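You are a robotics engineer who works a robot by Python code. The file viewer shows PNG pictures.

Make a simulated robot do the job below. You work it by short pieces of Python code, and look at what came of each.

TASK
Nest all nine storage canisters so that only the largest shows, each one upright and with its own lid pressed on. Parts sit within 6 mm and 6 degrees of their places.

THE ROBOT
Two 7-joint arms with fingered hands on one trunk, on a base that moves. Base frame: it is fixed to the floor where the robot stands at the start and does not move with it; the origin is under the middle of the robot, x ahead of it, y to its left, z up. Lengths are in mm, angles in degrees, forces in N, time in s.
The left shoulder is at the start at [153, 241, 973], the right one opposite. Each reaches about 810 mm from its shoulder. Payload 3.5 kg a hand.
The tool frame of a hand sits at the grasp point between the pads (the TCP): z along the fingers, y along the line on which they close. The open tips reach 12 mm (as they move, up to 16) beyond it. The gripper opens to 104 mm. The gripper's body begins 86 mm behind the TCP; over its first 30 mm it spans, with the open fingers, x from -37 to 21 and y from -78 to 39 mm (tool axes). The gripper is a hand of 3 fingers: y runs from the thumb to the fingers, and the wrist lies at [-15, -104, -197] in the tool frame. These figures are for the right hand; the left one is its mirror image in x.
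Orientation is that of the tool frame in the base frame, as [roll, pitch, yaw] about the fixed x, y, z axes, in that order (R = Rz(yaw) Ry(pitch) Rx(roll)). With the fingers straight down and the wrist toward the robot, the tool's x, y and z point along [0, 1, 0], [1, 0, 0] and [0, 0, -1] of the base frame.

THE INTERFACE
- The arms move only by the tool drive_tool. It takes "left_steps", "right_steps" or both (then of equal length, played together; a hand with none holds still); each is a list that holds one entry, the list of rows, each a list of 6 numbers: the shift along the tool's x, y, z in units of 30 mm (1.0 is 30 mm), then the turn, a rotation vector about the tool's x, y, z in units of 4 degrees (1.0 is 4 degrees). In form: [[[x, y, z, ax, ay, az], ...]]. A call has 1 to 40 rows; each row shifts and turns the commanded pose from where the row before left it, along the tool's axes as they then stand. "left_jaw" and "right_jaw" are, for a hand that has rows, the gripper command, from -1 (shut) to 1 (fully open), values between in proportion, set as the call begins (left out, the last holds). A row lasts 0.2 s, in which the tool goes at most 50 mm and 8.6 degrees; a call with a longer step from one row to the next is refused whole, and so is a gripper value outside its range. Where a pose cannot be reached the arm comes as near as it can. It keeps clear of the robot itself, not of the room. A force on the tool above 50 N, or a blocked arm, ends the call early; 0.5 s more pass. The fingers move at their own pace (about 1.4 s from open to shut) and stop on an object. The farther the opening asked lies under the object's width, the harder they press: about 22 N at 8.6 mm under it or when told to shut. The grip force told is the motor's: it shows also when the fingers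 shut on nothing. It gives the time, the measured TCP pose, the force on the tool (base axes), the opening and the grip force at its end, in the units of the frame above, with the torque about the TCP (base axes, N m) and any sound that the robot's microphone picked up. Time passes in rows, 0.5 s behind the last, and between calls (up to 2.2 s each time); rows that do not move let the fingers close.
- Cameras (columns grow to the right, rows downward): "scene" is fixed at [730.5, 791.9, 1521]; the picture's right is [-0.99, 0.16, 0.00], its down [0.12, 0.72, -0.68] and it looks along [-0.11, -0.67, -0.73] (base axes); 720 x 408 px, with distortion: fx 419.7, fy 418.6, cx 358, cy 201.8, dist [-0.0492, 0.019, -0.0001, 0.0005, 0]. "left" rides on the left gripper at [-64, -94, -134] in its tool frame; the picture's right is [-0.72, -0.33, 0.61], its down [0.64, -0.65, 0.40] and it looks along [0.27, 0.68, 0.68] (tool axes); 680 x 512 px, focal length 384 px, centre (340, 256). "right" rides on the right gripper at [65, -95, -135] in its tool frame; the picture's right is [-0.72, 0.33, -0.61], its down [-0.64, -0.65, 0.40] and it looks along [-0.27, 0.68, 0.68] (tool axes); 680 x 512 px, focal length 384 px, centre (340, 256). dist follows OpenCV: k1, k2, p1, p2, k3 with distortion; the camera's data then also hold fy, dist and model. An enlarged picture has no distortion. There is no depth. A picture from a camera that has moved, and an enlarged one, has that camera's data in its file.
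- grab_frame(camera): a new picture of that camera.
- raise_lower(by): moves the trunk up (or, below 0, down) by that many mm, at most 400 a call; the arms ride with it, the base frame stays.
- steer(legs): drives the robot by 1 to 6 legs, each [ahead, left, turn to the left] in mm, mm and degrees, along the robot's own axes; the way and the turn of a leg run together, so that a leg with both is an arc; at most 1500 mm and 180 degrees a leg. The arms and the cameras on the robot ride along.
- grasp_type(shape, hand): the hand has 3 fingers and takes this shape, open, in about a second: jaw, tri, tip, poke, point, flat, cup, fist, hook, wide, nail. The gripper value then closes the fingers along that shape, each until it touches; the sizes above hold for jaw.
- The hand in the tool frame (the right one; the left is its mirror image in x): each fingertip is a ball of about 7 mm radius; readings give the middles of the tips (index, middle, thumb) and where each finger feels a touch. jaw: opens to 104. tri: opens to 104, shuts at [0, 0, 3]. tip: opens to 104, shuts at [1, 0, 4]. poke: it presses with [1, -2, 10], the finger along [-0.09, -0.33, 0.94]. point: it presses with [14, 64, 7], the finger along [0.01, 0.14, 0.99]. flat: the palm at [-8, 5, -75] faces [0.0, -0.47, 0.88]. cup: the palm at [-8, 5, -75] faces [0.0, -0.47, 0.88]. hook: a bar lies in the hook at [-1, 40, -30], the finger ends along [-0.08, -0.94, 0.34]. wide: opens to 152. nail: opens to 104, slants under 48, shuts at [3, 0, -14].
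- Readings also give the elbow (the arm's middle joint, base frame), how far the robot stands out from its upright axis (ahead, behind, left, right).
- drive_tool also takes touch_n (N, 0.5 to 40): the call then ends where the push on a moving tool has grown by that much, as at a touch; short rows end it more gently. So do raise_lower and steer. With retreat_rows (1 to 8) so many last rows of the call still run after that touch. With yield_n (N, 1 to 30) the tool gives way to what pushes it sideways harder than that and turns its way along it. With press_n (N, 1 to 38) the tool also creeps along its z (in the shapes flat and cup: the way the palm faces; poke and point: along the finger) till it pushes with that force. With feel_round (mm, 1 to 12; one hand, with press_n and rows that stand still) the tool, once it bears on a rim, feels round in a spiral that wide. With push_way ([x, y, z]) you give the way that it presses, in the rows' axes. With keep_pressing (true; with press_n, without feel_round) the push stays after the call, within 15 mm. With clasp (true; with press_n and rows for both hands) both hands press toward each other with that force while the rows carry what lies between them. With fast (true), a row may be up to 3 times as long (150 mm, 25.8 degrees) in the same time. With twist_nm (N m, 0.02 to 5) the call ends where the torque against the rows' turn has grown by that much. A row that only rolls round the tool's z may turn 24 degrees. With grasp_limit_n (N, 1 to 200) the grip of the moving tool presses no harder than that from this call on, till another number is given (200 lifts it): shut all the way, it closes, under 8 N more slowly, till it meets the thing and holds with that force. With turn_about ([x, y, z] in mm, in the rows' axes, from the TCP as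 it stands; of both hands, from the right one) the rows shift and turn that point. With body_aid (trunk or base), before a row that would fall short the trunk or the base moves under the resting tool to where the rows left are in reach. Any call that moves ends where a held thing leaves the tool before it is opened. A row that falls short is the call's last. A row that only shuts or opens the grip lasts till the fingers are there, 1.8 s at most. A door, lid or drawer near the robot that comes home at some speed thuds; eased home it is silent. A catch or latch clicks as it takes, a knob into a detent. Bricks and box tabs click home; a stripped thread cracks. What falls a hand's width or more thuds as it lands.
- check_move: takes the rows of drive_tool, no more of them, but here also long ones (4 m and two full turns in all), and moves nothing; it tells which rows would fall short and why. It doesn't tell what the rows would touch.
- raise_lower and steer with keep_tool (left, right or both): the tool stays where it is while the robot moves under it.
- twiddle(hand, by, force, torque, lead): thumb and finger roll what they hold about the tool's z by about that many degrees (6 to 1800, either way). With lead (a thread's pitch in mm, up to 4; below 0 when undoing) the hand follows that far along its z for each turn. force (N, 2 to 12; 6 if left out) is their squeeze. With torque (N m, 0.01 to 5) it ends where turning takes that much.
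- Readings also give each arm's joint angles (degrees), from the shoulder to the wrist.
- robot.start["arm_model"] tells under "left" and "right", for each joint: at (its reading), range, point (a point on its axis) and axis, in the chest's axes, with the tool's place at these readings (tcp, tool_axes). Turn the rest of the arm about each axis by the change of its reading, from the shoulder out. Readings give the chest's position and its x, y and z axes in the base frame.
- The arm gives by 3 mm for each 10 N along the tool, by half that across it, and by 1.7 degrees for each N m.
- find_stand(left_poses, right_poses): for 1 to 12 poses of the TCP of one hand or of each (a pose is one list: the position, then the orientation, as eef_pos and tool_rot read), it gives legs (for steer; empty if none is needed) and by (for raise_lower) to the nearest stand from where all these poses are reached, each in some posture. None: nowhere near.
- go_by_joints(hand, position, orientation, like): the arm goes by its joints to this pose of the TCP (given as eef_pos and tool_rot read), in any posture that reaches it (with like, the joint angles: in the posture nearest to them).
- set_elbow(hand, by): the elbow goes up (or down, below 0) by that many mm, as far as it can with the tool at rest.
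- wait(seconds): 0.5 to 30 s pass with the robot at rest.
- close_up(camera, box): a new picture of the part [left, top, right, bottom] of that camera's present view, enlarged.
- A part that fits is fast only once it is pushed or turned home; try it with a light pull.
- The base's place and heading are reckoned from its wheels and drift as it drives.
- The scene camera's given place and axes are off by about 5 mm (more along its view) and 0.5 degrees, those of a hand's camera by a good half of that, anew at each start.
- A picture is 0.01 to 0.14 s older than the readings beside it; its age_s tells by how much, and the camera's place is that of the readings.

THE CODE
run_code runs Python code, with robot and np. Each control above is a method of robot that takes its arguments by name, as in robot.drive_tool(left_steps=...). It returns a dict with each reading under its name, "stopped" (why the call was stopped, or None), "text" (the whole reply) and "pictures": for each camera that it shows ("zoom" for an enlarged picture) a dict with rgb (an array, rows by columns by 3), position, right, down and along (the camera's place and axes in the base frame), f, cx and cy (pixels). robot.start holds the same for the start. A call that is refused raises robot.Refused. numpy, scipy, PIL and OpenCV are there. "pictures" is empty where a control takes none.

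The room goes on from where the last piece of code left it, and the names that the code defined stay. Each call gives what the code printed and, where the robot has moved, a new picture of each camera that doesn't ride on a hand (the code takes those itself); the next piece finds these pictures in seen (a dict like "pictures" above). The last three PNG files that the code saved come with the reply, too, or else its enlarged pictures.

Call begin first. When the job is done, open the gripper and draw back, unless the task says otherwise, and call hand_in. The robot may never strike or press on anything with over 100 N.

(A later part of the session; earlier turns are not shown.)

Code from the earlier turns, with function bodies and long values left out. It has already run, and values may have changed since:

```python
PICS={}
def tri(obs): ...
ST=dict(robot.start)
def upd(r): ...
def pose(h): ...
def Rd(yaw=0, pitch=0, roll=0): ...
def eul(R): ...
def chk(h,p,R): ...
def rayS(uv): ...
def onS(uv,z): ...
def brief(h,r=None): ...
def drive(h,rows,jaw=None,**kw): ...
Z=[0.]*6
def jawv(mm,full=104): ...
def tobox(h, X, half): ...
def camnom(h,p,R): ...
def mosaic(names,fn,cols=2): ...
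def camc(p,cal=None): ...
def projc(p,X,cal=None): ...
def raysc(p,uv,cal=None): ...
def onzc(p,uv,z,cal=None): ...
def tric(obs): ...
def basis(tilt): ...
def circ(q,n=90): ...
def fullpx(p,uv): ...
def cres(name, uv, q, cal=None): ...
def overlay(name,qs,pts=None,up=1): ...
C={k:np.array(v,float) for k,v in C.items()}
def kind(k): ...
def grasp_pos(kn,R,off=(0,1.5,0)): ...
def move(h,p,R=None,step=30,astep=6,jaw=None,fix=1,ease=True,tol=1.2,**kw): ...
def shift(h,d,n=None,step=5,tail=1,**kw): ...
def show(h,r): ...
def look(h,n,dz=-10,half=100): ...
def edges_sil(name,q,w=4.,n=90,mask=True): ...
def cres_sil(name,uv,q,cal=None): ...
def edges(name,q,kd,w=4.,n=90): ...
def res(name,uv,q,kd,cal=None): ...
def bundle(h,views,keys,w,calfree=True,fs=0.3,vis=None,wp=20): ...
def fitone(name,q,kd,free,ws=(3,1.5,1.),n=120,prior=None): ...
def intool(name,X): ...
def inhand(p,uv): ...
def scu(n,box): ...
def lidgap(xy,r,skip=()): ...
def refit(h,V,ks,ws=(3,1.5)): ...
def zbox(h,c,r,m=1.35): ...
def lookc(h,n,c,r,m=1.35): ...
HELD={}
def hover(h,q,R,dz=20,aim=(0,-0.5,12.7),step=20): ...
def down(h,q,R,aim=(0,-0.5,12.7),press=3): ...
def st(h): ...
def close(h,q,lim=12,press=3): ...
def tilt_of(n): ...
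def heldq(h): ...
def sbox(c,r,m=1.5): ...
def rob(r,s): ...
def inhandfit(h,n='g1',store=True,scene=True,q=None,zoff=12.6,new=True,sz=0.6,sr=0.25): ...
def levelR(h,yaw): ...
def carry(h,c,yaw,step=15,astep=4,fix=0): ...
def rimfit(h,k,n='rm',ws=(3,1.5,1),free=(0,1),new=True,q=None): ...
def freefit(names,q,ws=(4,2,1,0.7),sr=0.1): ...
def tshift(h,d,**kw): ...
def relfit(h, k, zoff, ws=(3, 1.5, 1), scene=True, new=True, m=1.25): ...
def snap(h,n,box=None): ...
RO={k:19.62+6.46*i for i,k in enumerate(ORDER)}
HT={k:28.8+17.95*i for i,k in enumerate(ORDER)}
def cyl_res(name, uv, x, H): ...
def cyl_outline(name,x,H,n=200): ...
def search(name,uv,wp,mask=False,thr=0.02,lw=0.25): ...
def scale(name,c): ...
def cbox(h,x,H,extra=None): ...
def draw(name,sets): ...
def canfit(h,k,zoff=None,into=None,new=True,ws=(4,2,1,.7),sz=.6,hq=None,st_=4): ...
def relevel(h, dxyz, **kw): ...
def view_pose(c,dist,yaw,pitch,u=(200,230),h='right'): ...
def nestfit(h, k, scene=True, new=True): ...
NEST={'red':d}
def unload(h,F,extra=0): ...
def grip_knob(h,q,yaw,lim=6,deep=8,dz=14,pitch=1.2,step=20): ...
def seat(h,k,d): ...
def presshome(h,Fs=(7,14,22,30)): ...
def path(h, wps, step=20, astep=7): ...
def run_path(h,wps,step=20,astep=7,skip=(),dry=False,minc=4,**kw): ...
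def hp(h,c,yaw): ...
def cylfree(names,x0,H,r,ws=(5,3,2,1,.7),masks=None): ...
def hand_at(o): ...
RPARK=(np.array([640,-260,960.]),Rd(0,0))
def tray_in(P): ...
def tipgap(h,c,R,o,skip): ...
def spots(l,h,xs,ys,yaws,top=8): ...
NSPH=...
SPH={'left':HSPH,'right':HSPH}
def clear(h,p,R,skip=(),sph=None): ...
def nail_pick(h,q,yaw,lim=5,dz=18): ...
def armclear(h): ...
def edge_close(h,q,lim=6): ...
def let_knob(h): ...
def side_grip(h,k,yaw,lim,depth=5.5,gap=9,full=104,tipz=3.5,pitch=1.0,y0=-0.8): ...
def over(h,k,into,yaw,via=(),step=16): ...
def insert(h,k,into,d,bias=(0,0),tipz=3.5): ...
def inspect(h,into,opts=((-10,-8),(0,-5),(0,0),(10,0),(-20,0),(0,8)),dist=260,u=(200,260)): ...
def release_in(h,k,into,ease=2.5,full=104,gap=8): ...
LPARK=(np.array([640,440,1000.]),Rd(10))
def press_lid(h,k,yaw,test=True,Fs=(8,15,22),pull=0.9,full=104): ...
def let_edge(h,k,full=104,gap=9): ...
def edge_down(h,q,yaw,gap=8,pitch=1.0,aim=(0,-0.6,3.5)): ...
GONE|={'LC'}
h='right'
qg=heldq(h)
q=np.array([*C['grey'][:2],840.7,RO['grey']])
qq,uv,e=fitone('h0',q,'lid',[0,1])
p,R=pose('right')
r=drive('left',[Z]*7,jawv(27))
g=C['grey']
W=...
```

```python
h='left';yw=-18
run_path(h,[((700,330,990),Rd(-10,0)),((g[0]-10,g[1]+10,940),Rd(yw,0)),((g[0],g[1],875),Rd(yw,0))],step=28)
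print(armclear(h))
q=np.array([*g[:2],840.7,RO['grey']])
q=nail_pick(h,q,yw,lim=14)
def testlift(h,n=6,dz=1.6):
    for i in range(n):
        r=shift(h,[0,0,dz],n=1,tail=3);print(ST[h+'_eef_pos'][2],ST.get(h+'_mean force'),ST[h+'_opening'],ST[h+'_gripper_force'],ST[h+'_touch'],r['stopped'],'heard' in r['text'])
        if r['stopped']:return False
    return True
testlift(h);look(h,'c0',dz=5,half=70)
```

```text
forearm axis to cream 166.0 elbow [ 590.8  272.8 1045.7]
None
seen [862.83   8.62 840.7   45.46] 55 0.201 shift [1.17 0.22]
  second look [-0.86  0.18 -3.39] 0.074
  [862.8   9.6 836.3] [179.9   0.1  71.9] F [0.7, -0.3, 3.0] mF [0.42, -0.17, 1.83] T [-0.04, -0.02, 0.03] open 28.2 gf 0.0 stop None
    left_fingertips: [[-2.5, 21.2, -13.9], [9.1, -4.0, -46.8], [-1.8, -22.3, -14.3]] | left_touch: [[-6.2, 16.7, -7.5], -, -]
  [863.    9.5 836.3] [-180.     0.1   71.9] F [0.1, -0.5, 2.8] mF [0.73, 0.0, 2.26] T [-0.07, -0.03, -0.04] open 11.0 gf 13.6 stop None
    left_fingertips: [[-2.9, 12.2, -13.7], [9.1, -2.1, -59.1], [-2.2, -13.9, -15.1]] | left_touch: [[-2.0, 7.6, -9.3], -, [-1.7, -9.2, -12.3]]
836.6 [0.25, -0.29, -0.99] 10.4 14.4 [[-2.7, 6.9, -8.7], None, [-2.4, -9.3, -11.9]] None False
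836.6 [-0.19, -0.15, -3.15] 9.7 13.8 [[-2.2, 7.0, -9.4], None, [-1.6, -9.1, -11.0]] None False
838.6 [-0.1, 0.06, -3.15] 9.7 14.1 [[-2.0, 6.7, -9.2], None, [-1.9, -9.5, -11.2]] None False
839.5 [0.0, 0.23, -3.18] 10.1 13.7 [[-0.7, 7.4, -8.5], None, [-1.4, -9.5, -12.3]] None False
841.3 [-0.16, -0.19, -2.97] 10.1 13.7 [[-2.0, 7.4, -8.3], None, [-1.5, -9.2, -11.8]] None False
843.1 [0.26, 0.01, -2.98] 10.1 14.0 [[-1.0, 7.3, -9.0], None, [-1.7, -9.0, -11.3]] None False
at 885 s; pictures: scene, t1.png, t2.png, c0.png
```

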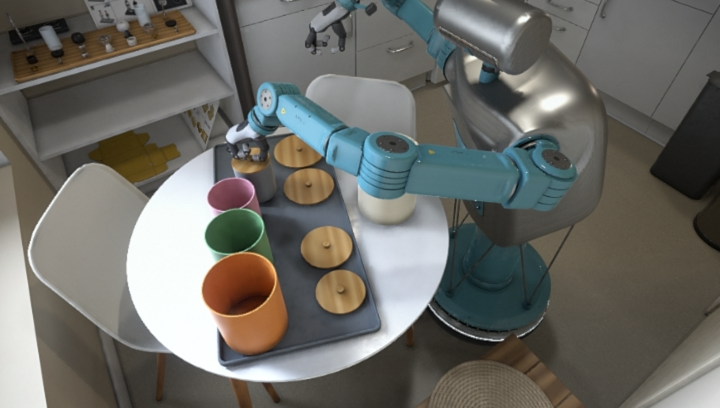

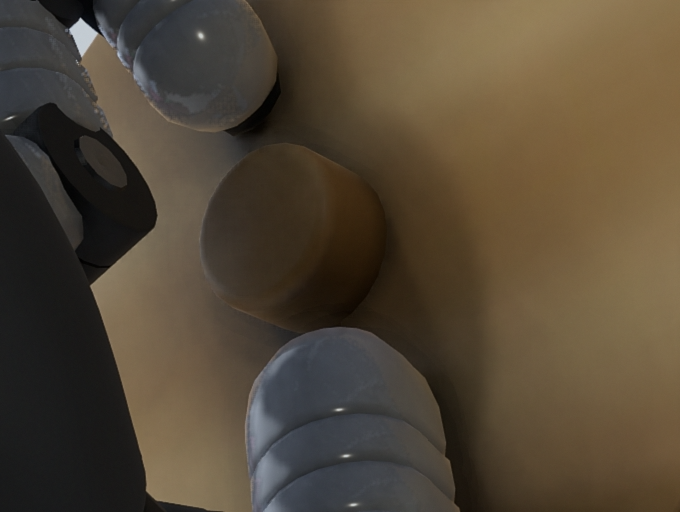

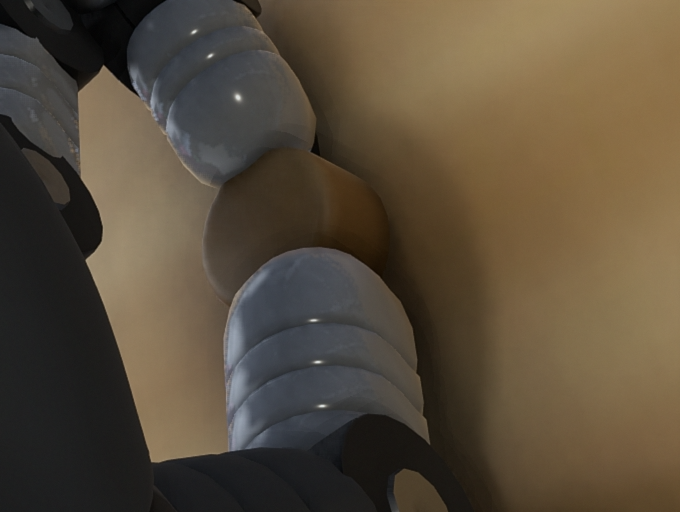

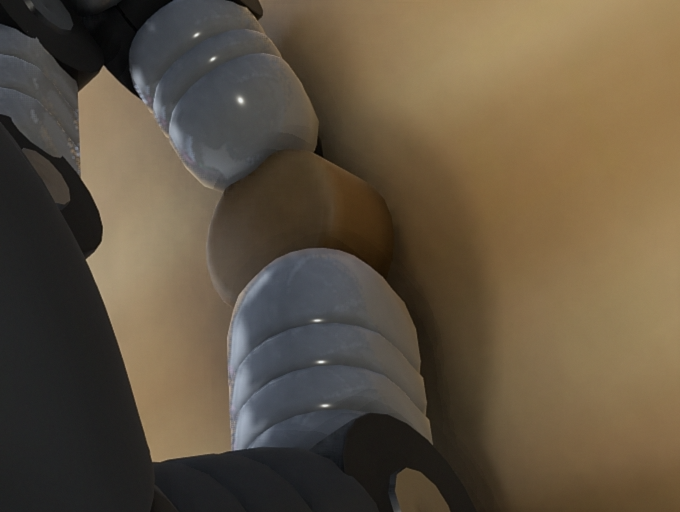

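```python
HELD[h]['off']=np.array([-2.,-1.,-4.0])
d,ims=canfit(h,'grey',sz=.6)
d,ims=over(h,'grey','pink',-15,step=14);mosaic(ims,'m.png')
```

```text
can [860.05   9.47 848.35  45.46   0.93   0.45] H -2.4 off [-2.73 -2.51 -4.48] bot [859.25  11.13 745.76] [(128, 0, 0.03), (115, 0, 0.13)] sc [ 0.86  0.4  -0.09]
  [906.2 126.2 969.8] [179.3   0.9  75.1] F [0.0, -0.5, -3.1] mF [0.53, 0.48, -3.23] T [0.0, 0.0, -0.01] open 10.2 gf 14.2 stop None
    left_fingertips: [[-2.8, 11.3, -14.1], [9.1, -2.1, -59.1], [-3.9, -14.0, -14.4]] | left_touch: [[-1.9, 6.2, -9.6], -, [-1.8, -8.8, -10.6]]
can [903.3  124.22 976.03  45.46   0.17   0.13] H -0.6 off [-2.64 -2.5  -5.23] bot [903.06 124.53 873.43] [(133, 52, 0.07), (163, 34, 0.06)] sc [-0.69 -0.23  0.11]
  bottom-rim [-0.89  0.97 16.76] top-rim [-0.65  0.67] rim vs map [-0.22  1.24  0.12]
at 891 s; pictures: scene, ca.png, cs.png, m.png
```

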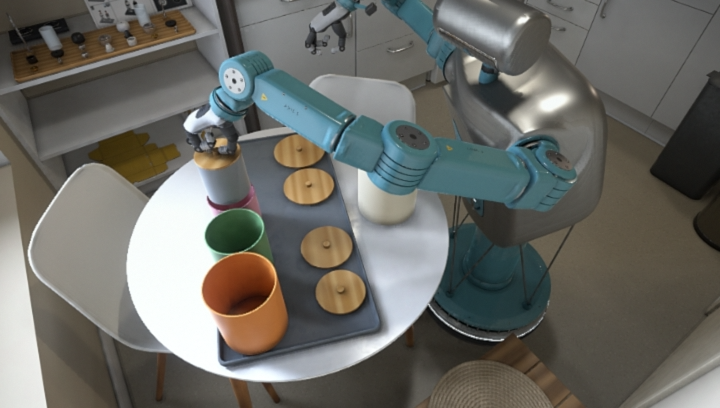

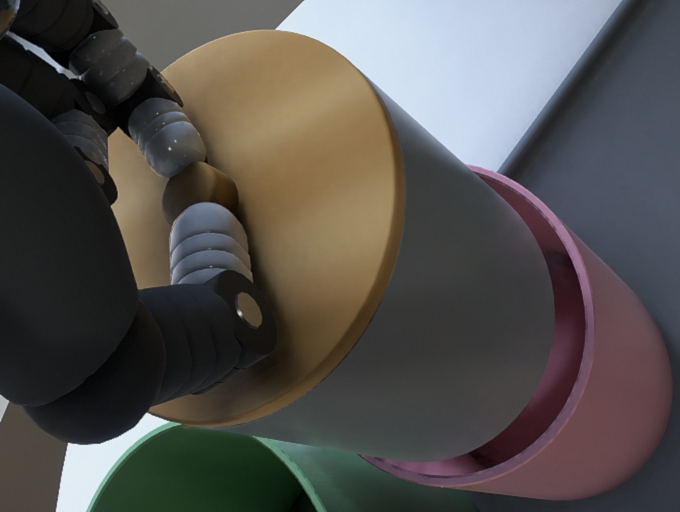

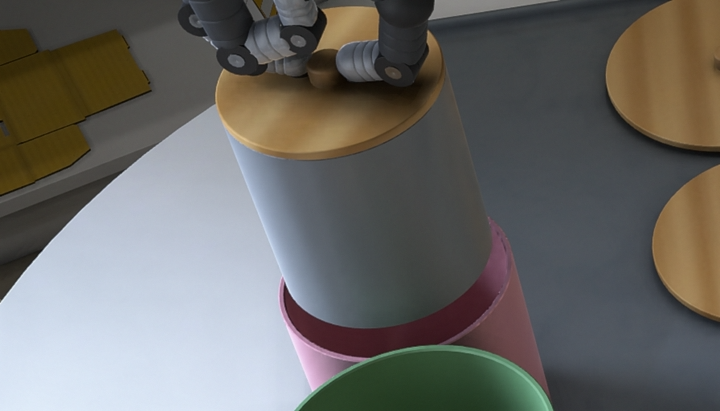

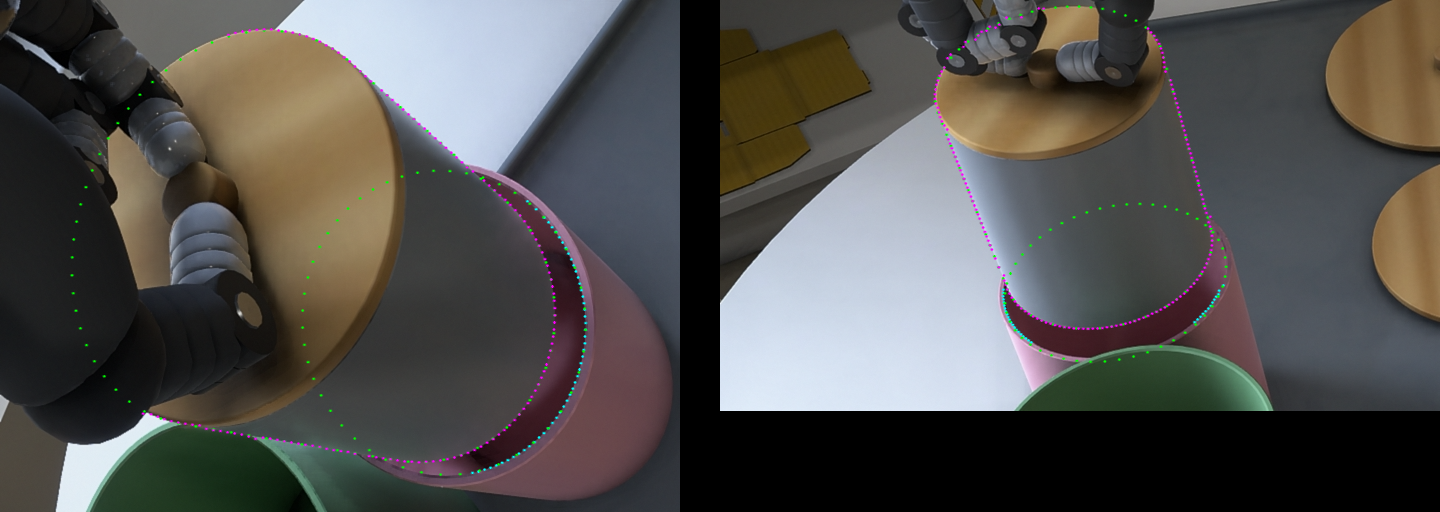

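```python
def lineup(h,k,into,d,bias=(0,0)):
    for it in range(3):
        q=heldq(h);a=basis(q[4:6])[:,2];top=d[:2]+a[:2]*(HT[k]+2)
        relevel(h,[bias[0]-top[0],bias[1]-top[1],-(d[2]-7)],tail=2)
        d,ims=canfit(h,k,into=into,sz=.5,ws=(2.5,1.5,.8))
        if np.linalg.norm(d[:2]-np.array(bias))<1.4 and np.linalg.norm(heldq(h)[4:6])<1.3:return True,d,ims
    return False,d,ims
def lower(h,k,into,upto=14):
    p0,R0=pose(h);q=heldq(h);dz=C[into][2]+upto-q[2]
    n=3
    for i in range(n):
        p,R=pose(h);tgt=p0+[0,0,dz*(i+1)/n];e=tgt-p;e[:2]*=0.6
        r=shift(h,e,step=4.5,touch_n=2.5,tail=0)
        print(ST[h+'_eef_pos'],ST[h+'_tool_rot'],ST[h+'_contact_force'],r['stopped'],'heard' in r['text'])
        if r['stopped']:return False
    drive(h,[Z]*2);st(h);return True
ok,d,ims=lineup(h,'grey','pink',d,bias=(0.7,0))
if ok:
    if lower(h,'grey','pink'):
        d,ims=relfit(h,'pink',HELD[h]['off'][2])
mosaic(ims,'m.png')
```

```text
can [906.87 122.94 965.97  45.46   0.24   0.3 ] H -0.7 off [-2.58 -2.35 -5.43] bot [906.33 123.38 863.38] [(135, 43, 0.04), (164, 79, 0.07)] sc [-1.48 -0.8   0.63]
  bottom-rim [ 2.   -0.36  6.59] top-rim [ 2.54 -0.8 ] rim vs map [0.16 1.43 0.24]
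[909.4, 124.2, 928.4] [179.3, 0.9, 75.1] [-0.5, -0.1, -3.6] None False
[909.1, 123.8, 896.6] [179.3, 0.9, 75.1] [0.3, 0.4, -3.2] None False
[910.6, 124.7, 865.9] [179.3, 0.9, 75.1] [-0.1, -0.2, -3.6] None False
  [910.6 124.5 866.2] [179.3   0.9  75.1] F [-0.9, 0.0, -2.3] mF [-0.16, 0.29, -3.2] T [0.03, 0.0, 0.01] open 9.7 gf 13.9 stop None
    left_fingertips: [[-3.3, 11.1, -13.4], [9.1, -2.1, -59.1], [-2.2, -14.8, -14.8]] | left_touch: [[-2.0, 5.5, -9.8], -, [-1.9, -9.3, -11.4]]
lid-rim [ 3.8  -0.83 14.68] tilt [0.05 0.3 ] rim vs map [-0.43  1.81  0.58] off [-2.54 -3.01 -5.44] [(84, 69), (97, 77)] sc [-0.98 -1.37  1.05]
at 898 s; pictures: scene, ra.png, rs.png, m.png
```

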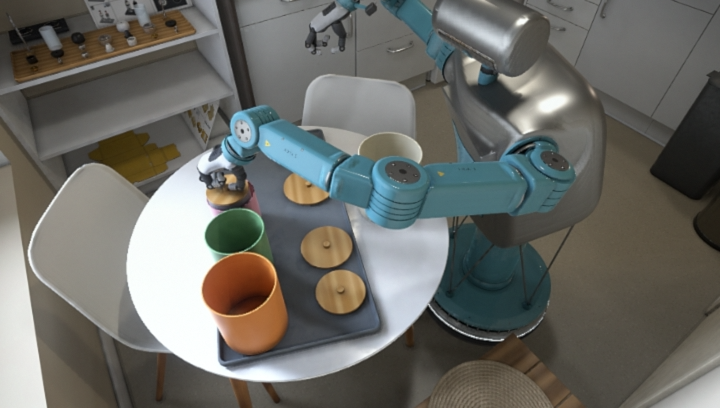

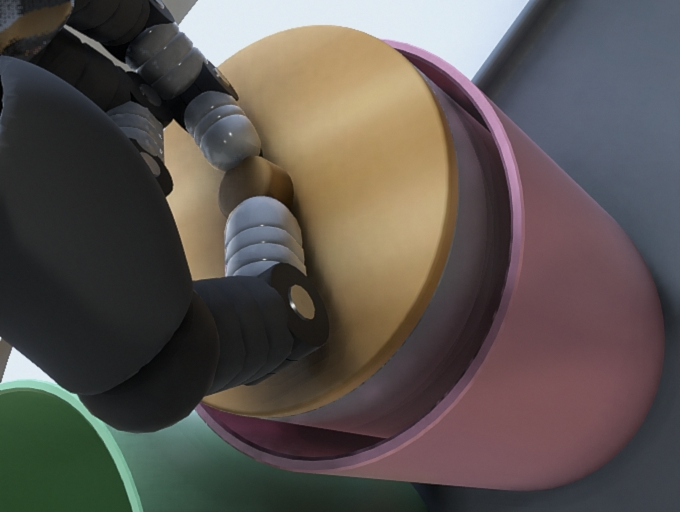

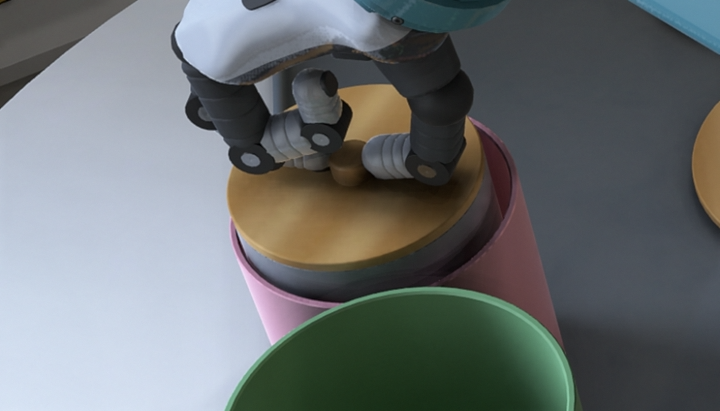

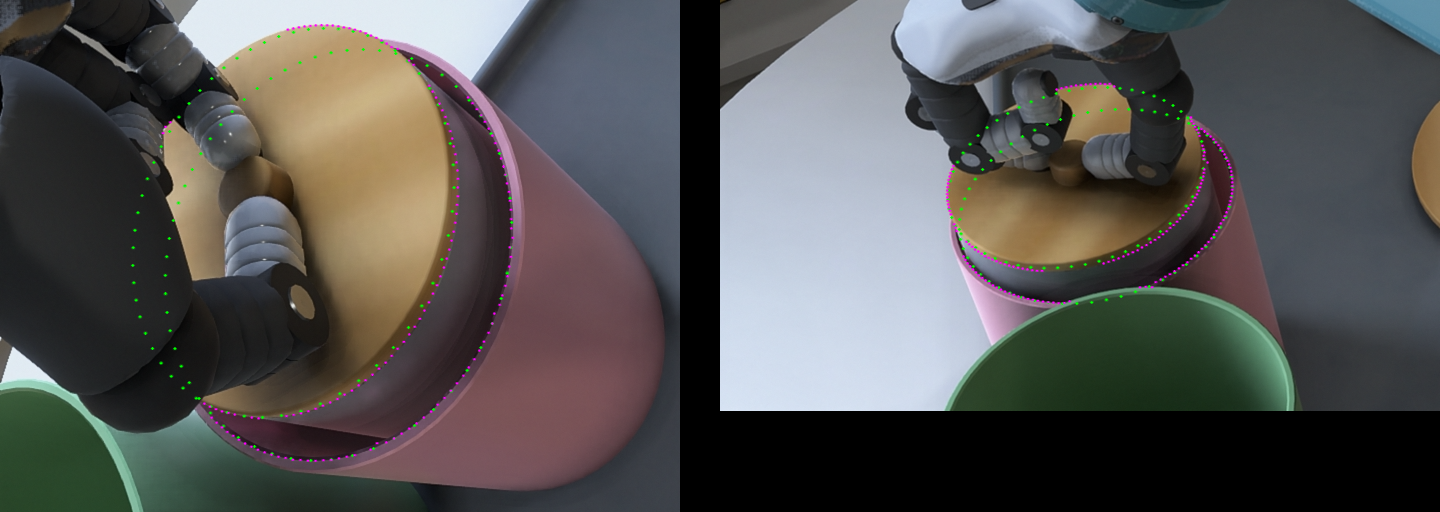

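```python
shift(h,[0.7-d[0],-d[1],-6],step=2,tail=2)
d,ims=relfit(h,'pink',HELD[h]['off'][2])
if np.linalg.norm(d[:2]-[0.7,0])>1.0: shift(h,[(0.7-d[0])*.7,-d[1]*.7,0],n=1,tail=0)
r=shift(h,[0,0,-26],step=2,touch_n=2.2,tail=0);st(h)
drive(h,[Z]*3);st(h);print('lid over rim',heldq(h)[:3]-C['pink'][:3])
lookc(h,'t1',C['pink'],RO['pink']+3,1.3);scu('s1',sbox(C['pink'],RO['pink']))
```

```text
lid-rim [ 0.46 -0.16  8.61] tilt [-0.11 -0.11] rim vs map [-0.37  1.07  0.55] off [-2.6  -2.91 -5.3 ] [(86, 69), (104, 83)] sc [-0.66 -0.7   0.53]
  [906.7 123.4 838.9] [179.3   0.9  75.1] F [0.0, 0.4, -1.5] mF [0.05, -0.07, -3.16] T [0.0, 0.0, -0.03] open 10.2 gf 14.3 stop stopped in row 13 (left hand): the force on the tool changed by as much as was asked; the commanded pose now lies on the row's line, as far along as the tool got
    left_fingertips: [[-3.3, 11.1, -13.4], [9.1, -2.1, -59.1], [-2.2, -14.8, -14.8]] | left_touch: [[-2.2, 6.0, -9.7], -, [-1.5, -9.2, -13.0]] | stopped in row 13 (left hand): the force on the tool changed by as much as was asked; the commanded pose now lies on the row's line, as far along as the tool got
  [906.7 123.4 839. ] [179.3   0.9  75.1] F [-0.1, 0.4, -1.5] mF [-0.09, -0.22, -2.38] T [0.0, 0.01, 0.03] open 10.2 gf 13.5 stop None
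    left_fingertips: [[-3.3, 11.1, -13.4], [9.1, -2.1, -59.1], [-2.2, -14.8, -14.8]] | left_touch: [[-1.6, 6.0, -8.8], -, [-2.4, -9.1, -12.2]]
lid over rim [ -0.99  -0.58 -12.25]
at 903 s; pictures: scene, rs.png, t1.png, s1.png
```

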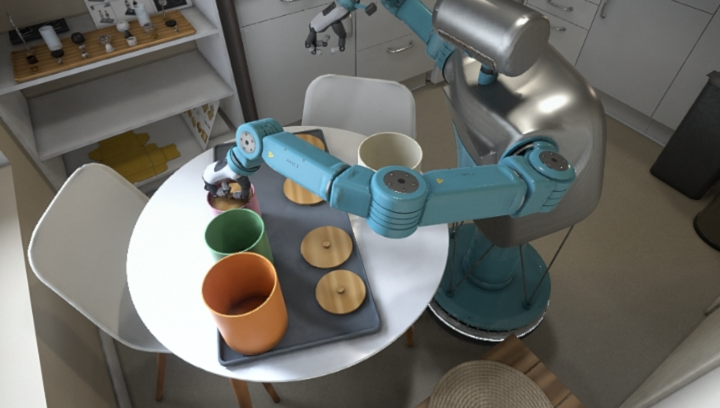

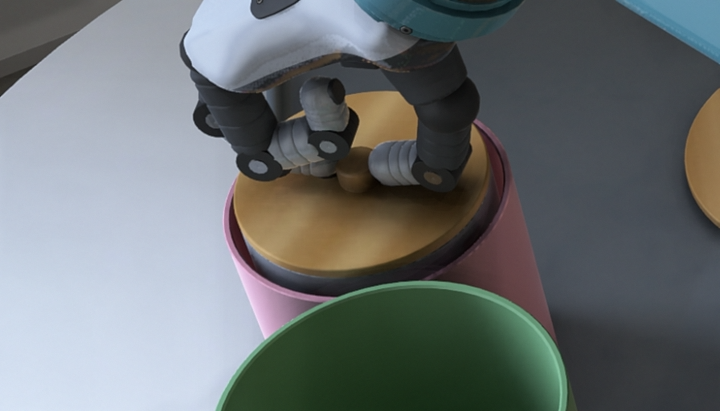

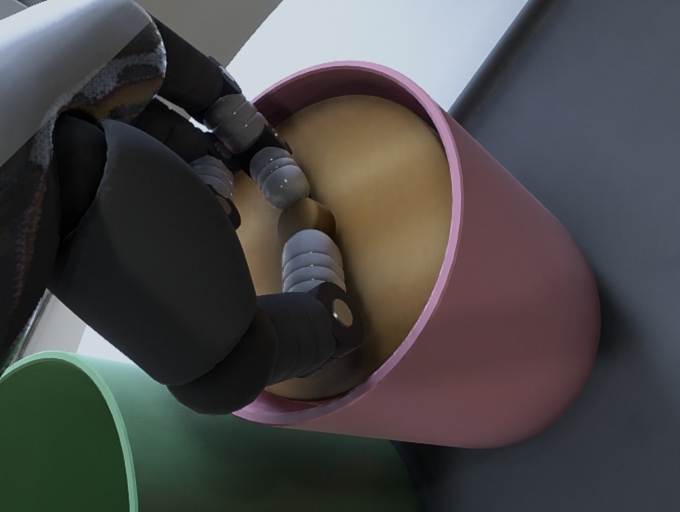

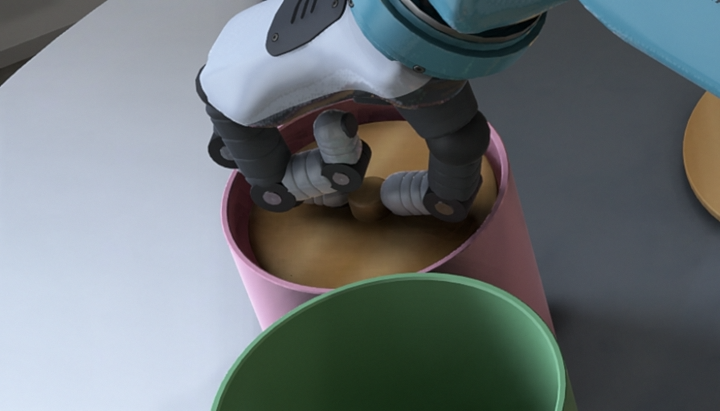

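```python
def nail_release(h,o=19,up=35,dn=1.0):
    if dn:shift(h,[0,0,-dn],n=1,tail=1)
    r=drive(h,[Z]*6,jawv(o));st(h);HELD.pop(h,None)
    r=shift(h,[0,0,up],step=6,tail=0)
    if r['stopped'] or 'heard' in r['text']:st(h)
    if r['stopped']:r=shift(h,[0,0,up],step=6,tail=0)
nail_release(h)
GONE.add('grey')
inspect(h,'pink')
print(NEST)
```

```text
[906.2 123.3 838.7] [179.3   0.9  75.1] F [-0.2, -0.7, -0.6] mF [0.2, 0.05, 0.8] T [-0.01, -0.01, 0.01] open 18.8 gf 0.1 stop None
    left_fingertips: [[-3.2, 15.0, -13.9], [9.1, -2.1, -59.1], [-2.0, -18.6, -15.7]] | left_touch: [-, -, [-1.9, -19.7, -7.0]]
rows 9 {'pink': 22.9} every row is in reach
rows 9 {'pink': 22.9} every row is in reach
inner-outer [ -0.19  -0.59 -12.03] rim [903.79 122.95 858.12] vs map [-0.37  0.64  1.57] [(124, 144), (84, 136)] sc [-0.37 -0.23 -0.22]
{'red': array([ -0.77,   1.09, -12.24]), 'white': array([  1.01,   0.05, -13.56]), 'blue': array([  2.43,  -1.18, -12.38]), 'yellow': array([ -2.46,  -0.24, -11.97]), 'grey': array([ -0.19,  -0.59, -12.03])}
at 910 s; pictures: scene, na.png, ns.png, m.png
```

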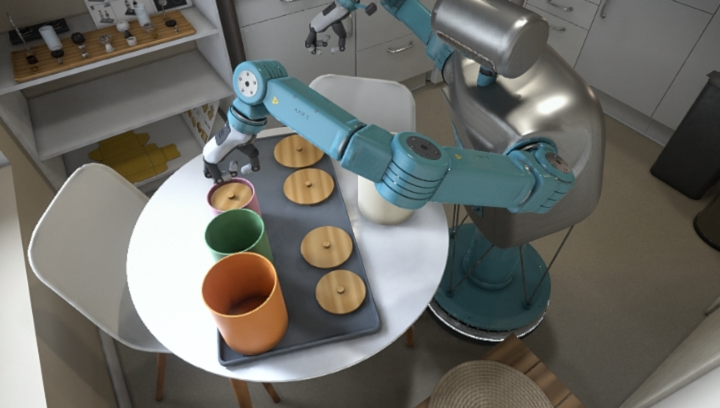

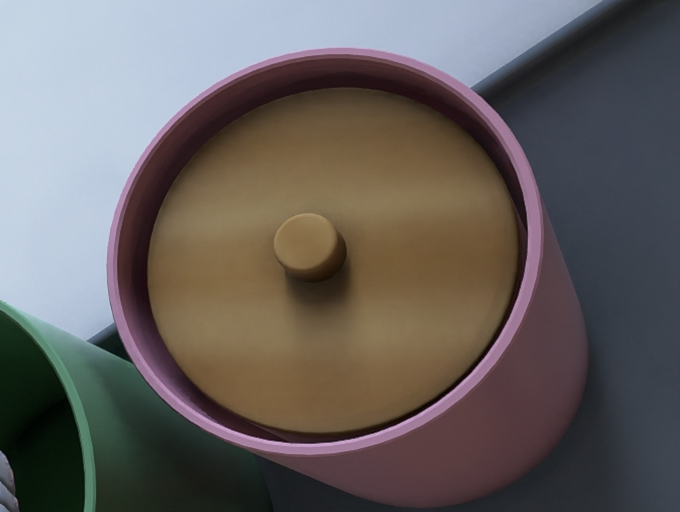

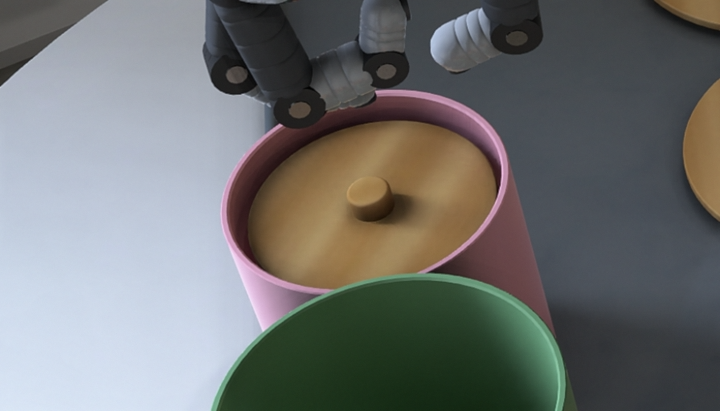

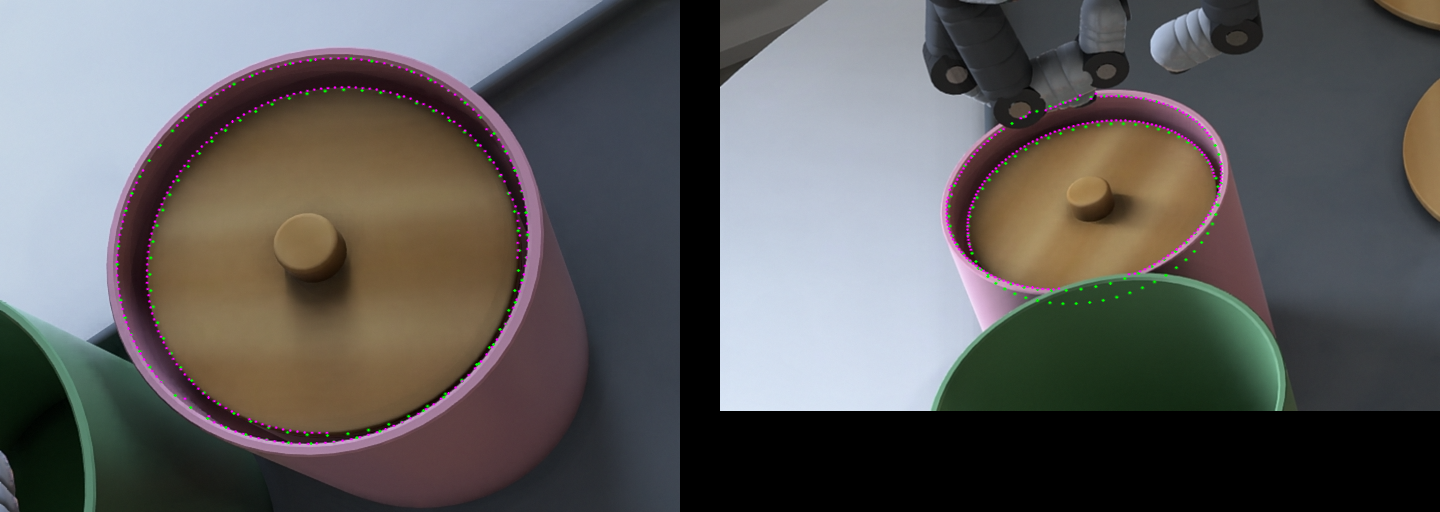

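```python
C['pink'][:2]=[903.9,123.0]
def nail_pick(h,q,yaw,lim=5,dz=18,pitch=2.0):
    sx=-1 if h=='left' else 1;aim=np.array([2.3*sx,-0.8,-5.0]);R=Rd(yaw,pitch)
    q,i0=hover(h,q,R,dz=dz,aim=aim,step=12)
    p0,R0=PICS['h0']['tool'];d=q[:3]-R0@aim-p0
    shift(h,[d[0],d[1],d[2]+6],step=4,tail=1)
    lookc(h,'h1',q,q[3],1.15);q1,uv,e=fitone('h1',q,'lid',[0,1],ws=(2,1));p0,R0=PICS['h1']['tool'];d=q1[:3]-R0@aim-p0;print('  second look',d,round(e,3))
    if np.linalg.norm(d[:2])>0.8:shift(h,[d[0]*.8,d[1]*.8,0],n=1,tail=0)
    r=shift(h,[0,0,d[2]+1],step=2,tail=0,touch_n=3)
    r=drive(h,[Z]*7,press_n=2.5);st(h)
    look(h,'t1',dz=5,half=70)
    r=drive(h,[Z]*10,-1,grasp_limit_n=lim,press_n=2);st(h)
    look(h,'t2',dz=5,half=70)
    p,R=pose(h);HELD[h]=dict(off=np.array([2.3*sx,-1.5,-4.8]),n=R.T@[0,0,1.],r=q[3])
    return q
h='left';drive(h,[Z]*4,jawv(27))
L=C['LF'];p,R=pose(h);print(p)
run_path(h,[((p[0]-30,p[1]+10,960),Rd(-10,0)),((720,290,950),Rd(0,1)),((L[0],L[1],860),Rd(0,2)),((L[0],L[1],775),Rd(0,2))],step=25)
print(armclear(h))
q=nail_pick(h,L.copy(),0,lim=7)
shift(h,[0,0,9],step=2,tail=2);st(h)
ims=inhandfit(h,zoff=-4.8,sz=1.0,sr=.1);mosaic(ims,'m.png')
```

```text
[864.  177.3 947.6]
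  forearm axis to cream 197.0 elbow [417.5 577.6 989. ]
None
seen [692.82 337.16 744.6   51.92] 63 0.008 shift [-1.09 -0.83]
  second look [ 0.75 -0.21 -7.13] 0.045
  [692.2 339.6 738.4] [177.7  -0.1  90. ] F [-0.2, 0.8, 1.9] mF [-0.27, -0.06, 1.72] T [-0.01, 0.02, 0.0] open 26.9 gf 0.1 stop None
    left_fingertips: [[-1.7, 20.8, -13.2], [8.8, -4.2, -47.2], [-2.4, -21.0, -15.4]] | left_touch: [-, -, [0.2, -23.1, -7.4]]
  [691.8 339.3 737.7] [177.7   0.   90. ] F [0.0, 1.1, 0.3] mF [-0.07, 0.22, 1.84] T [-0.01, 0.02, 0.02] open 13.2 gf 6.8 stop None
    left_fingertips: [[-3.9, 13.7, -13.6], [9.1, -1.2, -58.7], [-2.9, -12.8, -16.0]] | left_touch: [[-3.3, 8.3, -11.6], -, [-2.9, -7.0, -13.0]]
  [691.9 342.2 745.8] [177.7  -0.1  90. ] F [0.3, 0.3, -0.4] mF [0.07, 0.01, -0.6] T [0.03, 0.0, 0.0] open 13.1 gf 6.7 stop None
    left_fingertips: [[-2.4, 12.3, -13.3], [9.1, -1.2, -58.7], [-2.9, -12.8, -16.0]] | left_touch: [[-3.1, 7.3, -11.7], -, [-3.2, -6.6, -12.9]]
held [692.19 338.26 752.06  51.94  -0.26  -0.9 ] [88, 16] 0.06 off [-3.47  0.14 -5.72] sc [-0.03 -0.03  0.01]
at 926 s; pictures: scene, g1.png, g1s.png, m.png
```

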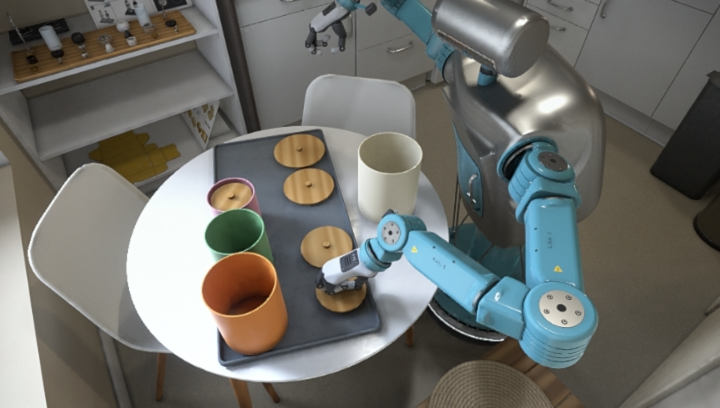

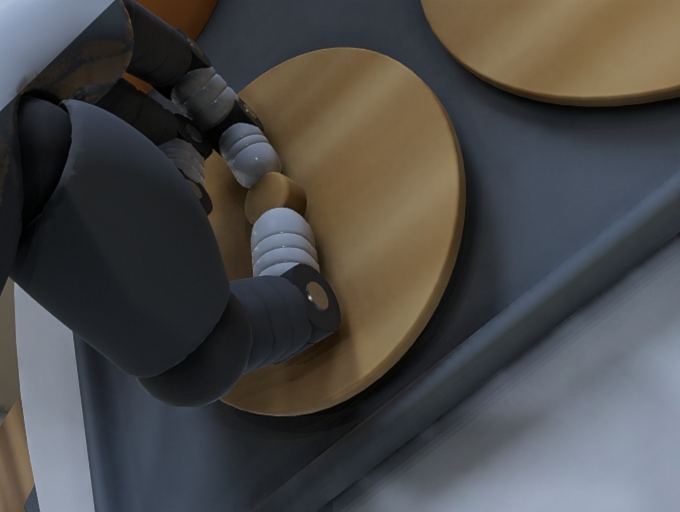

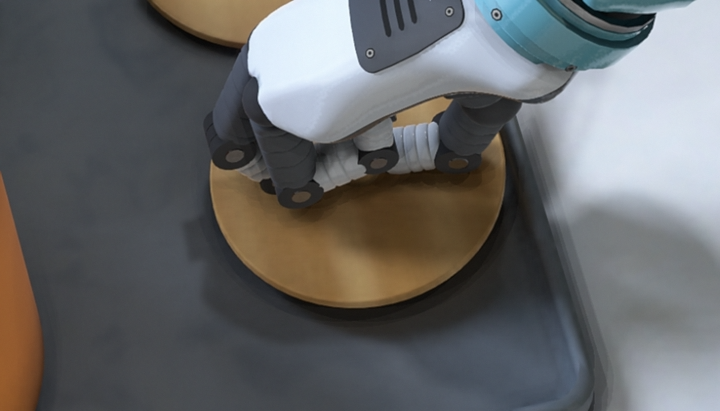

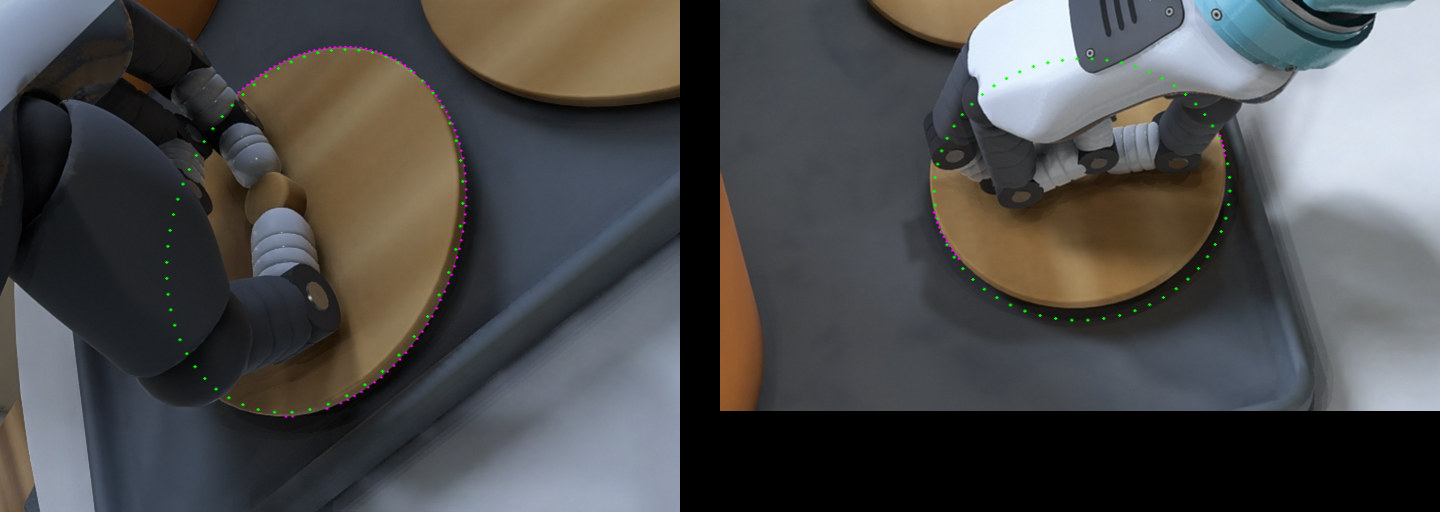

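```python
print(PICS['g1']['tool'][0],PICS['g1']['position'],pose(h)[0])
drive(h,[Z]*2);st(h)
q=heldq(h);q[1]-=3
ims=inhandfit(h,q=q,zoff=-4.8,sz=1.0,sr=.1,store=False);mosaic(ims,'m.png')
```

```text
[692.28 341.73 746.34] [592.53 277.21 876.75] [691.9 342.2 745.8]
  [692.  342.2 745.7] [177.7  -0.1  90. ] F [-0.1, 0.2, -1.2] mF [0.08, -0.3, -0.55] T [-0.01, 0.02, 0.01] open 13.1 gf 7.0 stop None
    left_fingertips: [[-2.4, 12.3, -13.3], [9.1, -1.2, -58.7], [-2.9, -12.8, -16.0]] | left_touch: [[-3.1, 8.2, -12.8], -, [-2.6, -7.9, -12.0]]
held [691.31 338.16 753.46  51.98   0.15  -0.23] [98, 15] 0.032 off [-3.57 -0.79 -7.26] sc [ 0.05 -0.01  0.  ]
at 926 s; pictures: scene, g1.png, g1s.png, m.png
```

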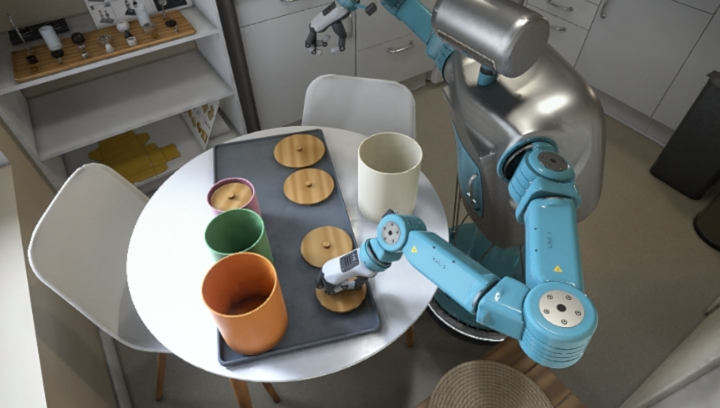

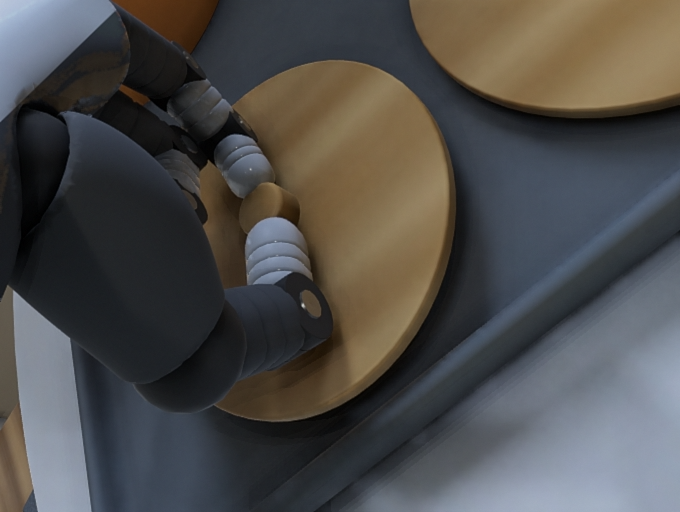

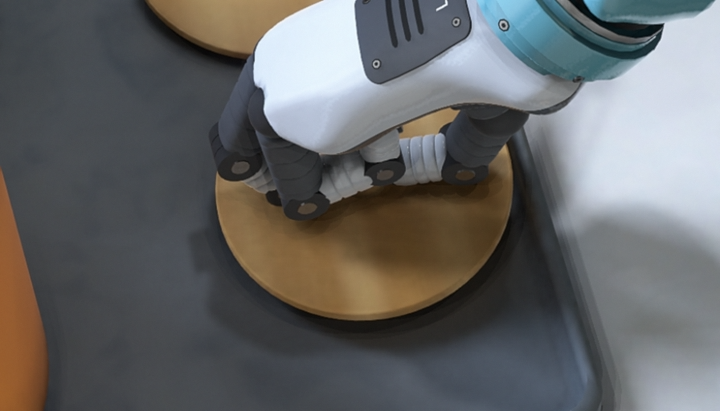

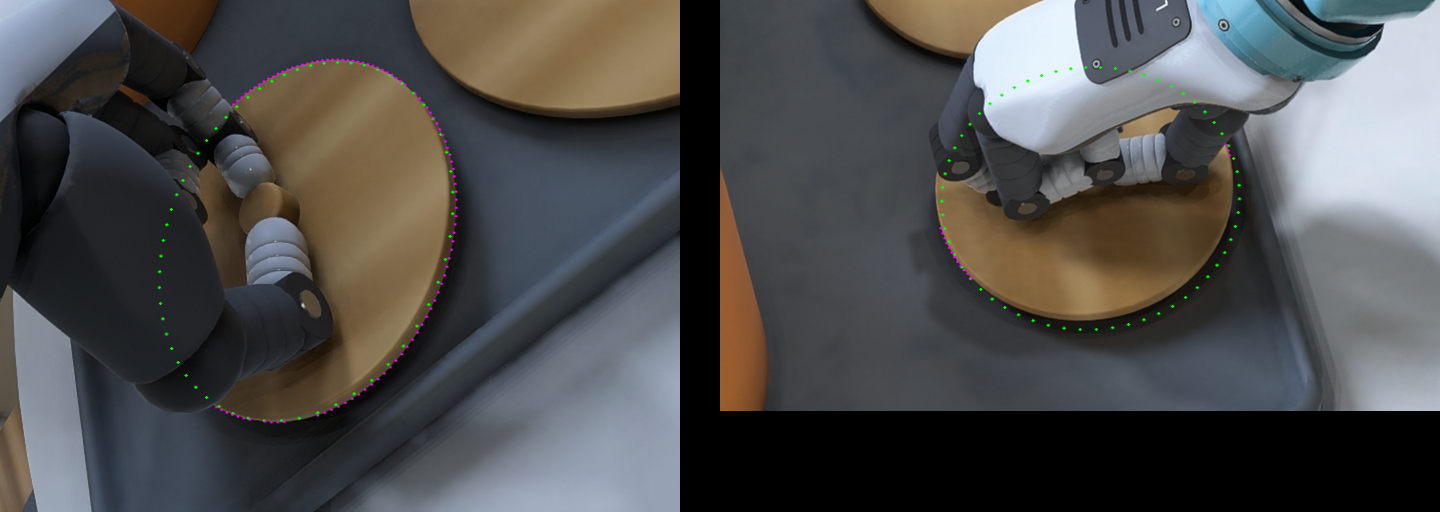

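```python
GONE.add('LF');q=heldq(h)
W=[hp(h,[q[0],q[1],850],0),hp(h,[720,290,925],-3),hp(h,[830,150,925],-12),hp(h,[*C['pink'][:2],915],-15),hp(h,[*C['pink'][:2],880],-15)]
run_path(h,W,step=18,astep=4,skip=['pink']);drive(h,[Z]*2);st(h)
d,ims=relfit(h,'pink',-6.0);mosaic(ims,'m.png')
```

```text
[907.9 125.  872.5] [178.8  -0.5  75.5] F [-0.6, 0.3, -0.6] mF [-0.21, -0.35, -0.28] T [0.01, 0.02, -0.04] open 13.1 gf 7.1 stop None
    left_fingertips: [[-2.4, 12.3, -13.3], [9.1, -1.2, -58.7], [-2.9, -12.8, -16.0]] | left_touch: [[-3.7, 9.5, -12.7], -, [-3.5, -7.0, -13.9]]
lid-rim [ 0.83 -1.08 22.62] tilt [0.28 1.25] rim vs map [ 0.7  -0.14  0.39] off [-3.49 -0.52 -6.52] [(84, 50), (120, 61)] sc [-0.85 -0.82  0.35]
at 933 s; pictures: scene, ra.png, rs.png, m.png
```

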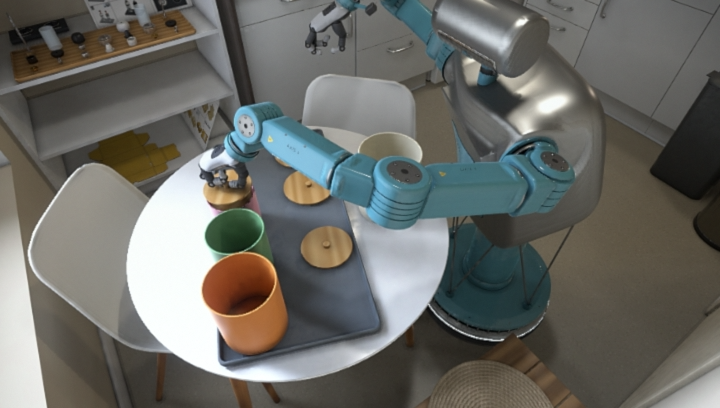

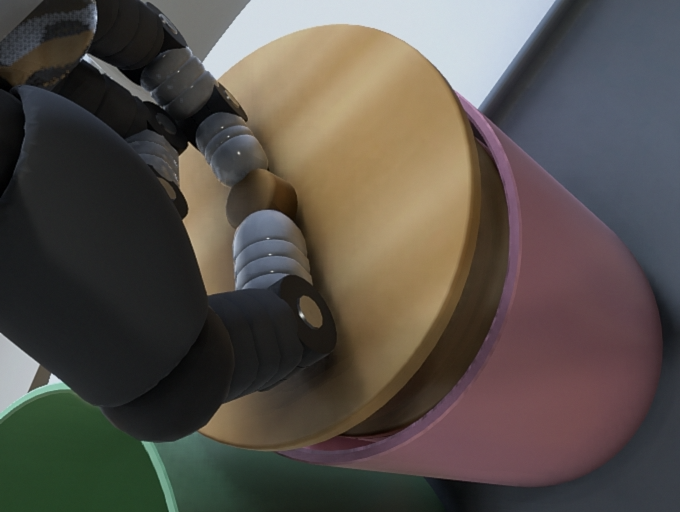

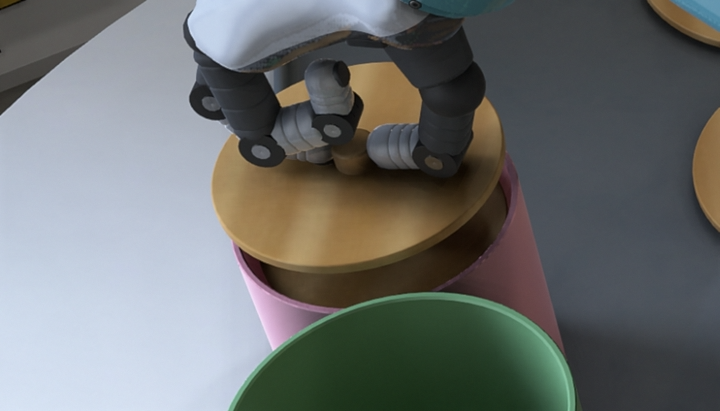

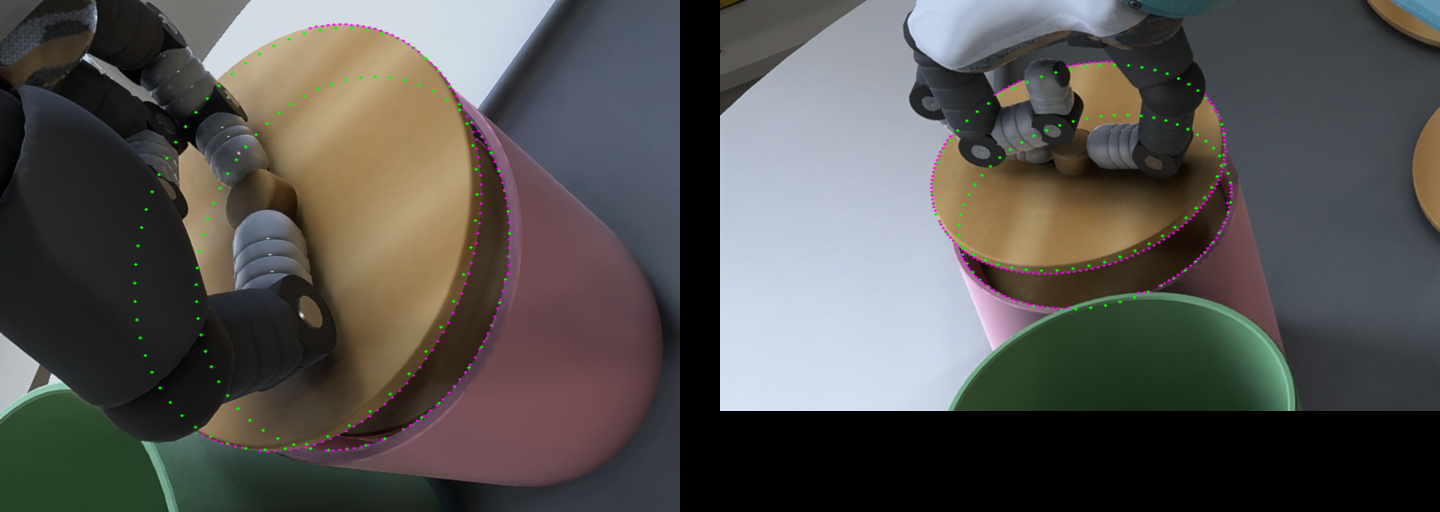

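```python
relevel(h,[-d[0],-d[1],-(d[2]-13)],tail=2)
d,ims=relfit(h,'pink',-6.3)
if np.linalg.norm(d[:2])<2.5: seat(h,'pink',d)
```

```text
lid-rim [ 0.2   0.1  14.01] tilt [-0.6   0.19] rim vs map [ 1.21 -1.08  0.37] off [-3.53 -0.63 -6.53] [(85, 37), (98, 49)] sc [-1.17 -0.44 -0.13]
  [906.2 127.  852.2] [177.6  -0.9  75.1] F [-0.1, -0.4, 0.8] mF [0.32, -0.29, -0.13] T [0.0, 0.0, -0.02] open 13.1 gf 7.2 stop stopped in row 7 (left hand): the force on the tool changed by as much as was asked; the commanded pose now lies on the row's line, as far along as the tool got
    left_fingertips: [[-2.4, 12.3, -13.3], [9.1, -1.2, -58.7], [-2.9, -12.8, -16.0]] | left_touch: [[-2.7, 9.2, -12.2], -, [-2.0, -7.0, -12.9]] | stopped in row 7 (left hand): the force on the tool changed by as much as was asked; the commanded pose now lies on the row's line, as far along as the tool got
  [906.2 127.  852. ] [177.4  -0.9  75.1] F [0.3, 0.5, 2.3] mF [0.01, 0.57, 2.45] T [0.0, 0.05, -0.02] open 13.2 gf 7.0 stop None
    left_fingertips: [[-2.4, 12.3, -13.3], [9.1, -1.2, -58.7], [-2.9, -12.8, -16.0]] | left_touch: [[-3.7, 8.9, -12.0], -, [-2.4, -7.5, -12.5]]
lid above rim [0.47 0.73 1.89]
at 938 s; pictures: scene, rs.png, t1.png, s1.png
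```

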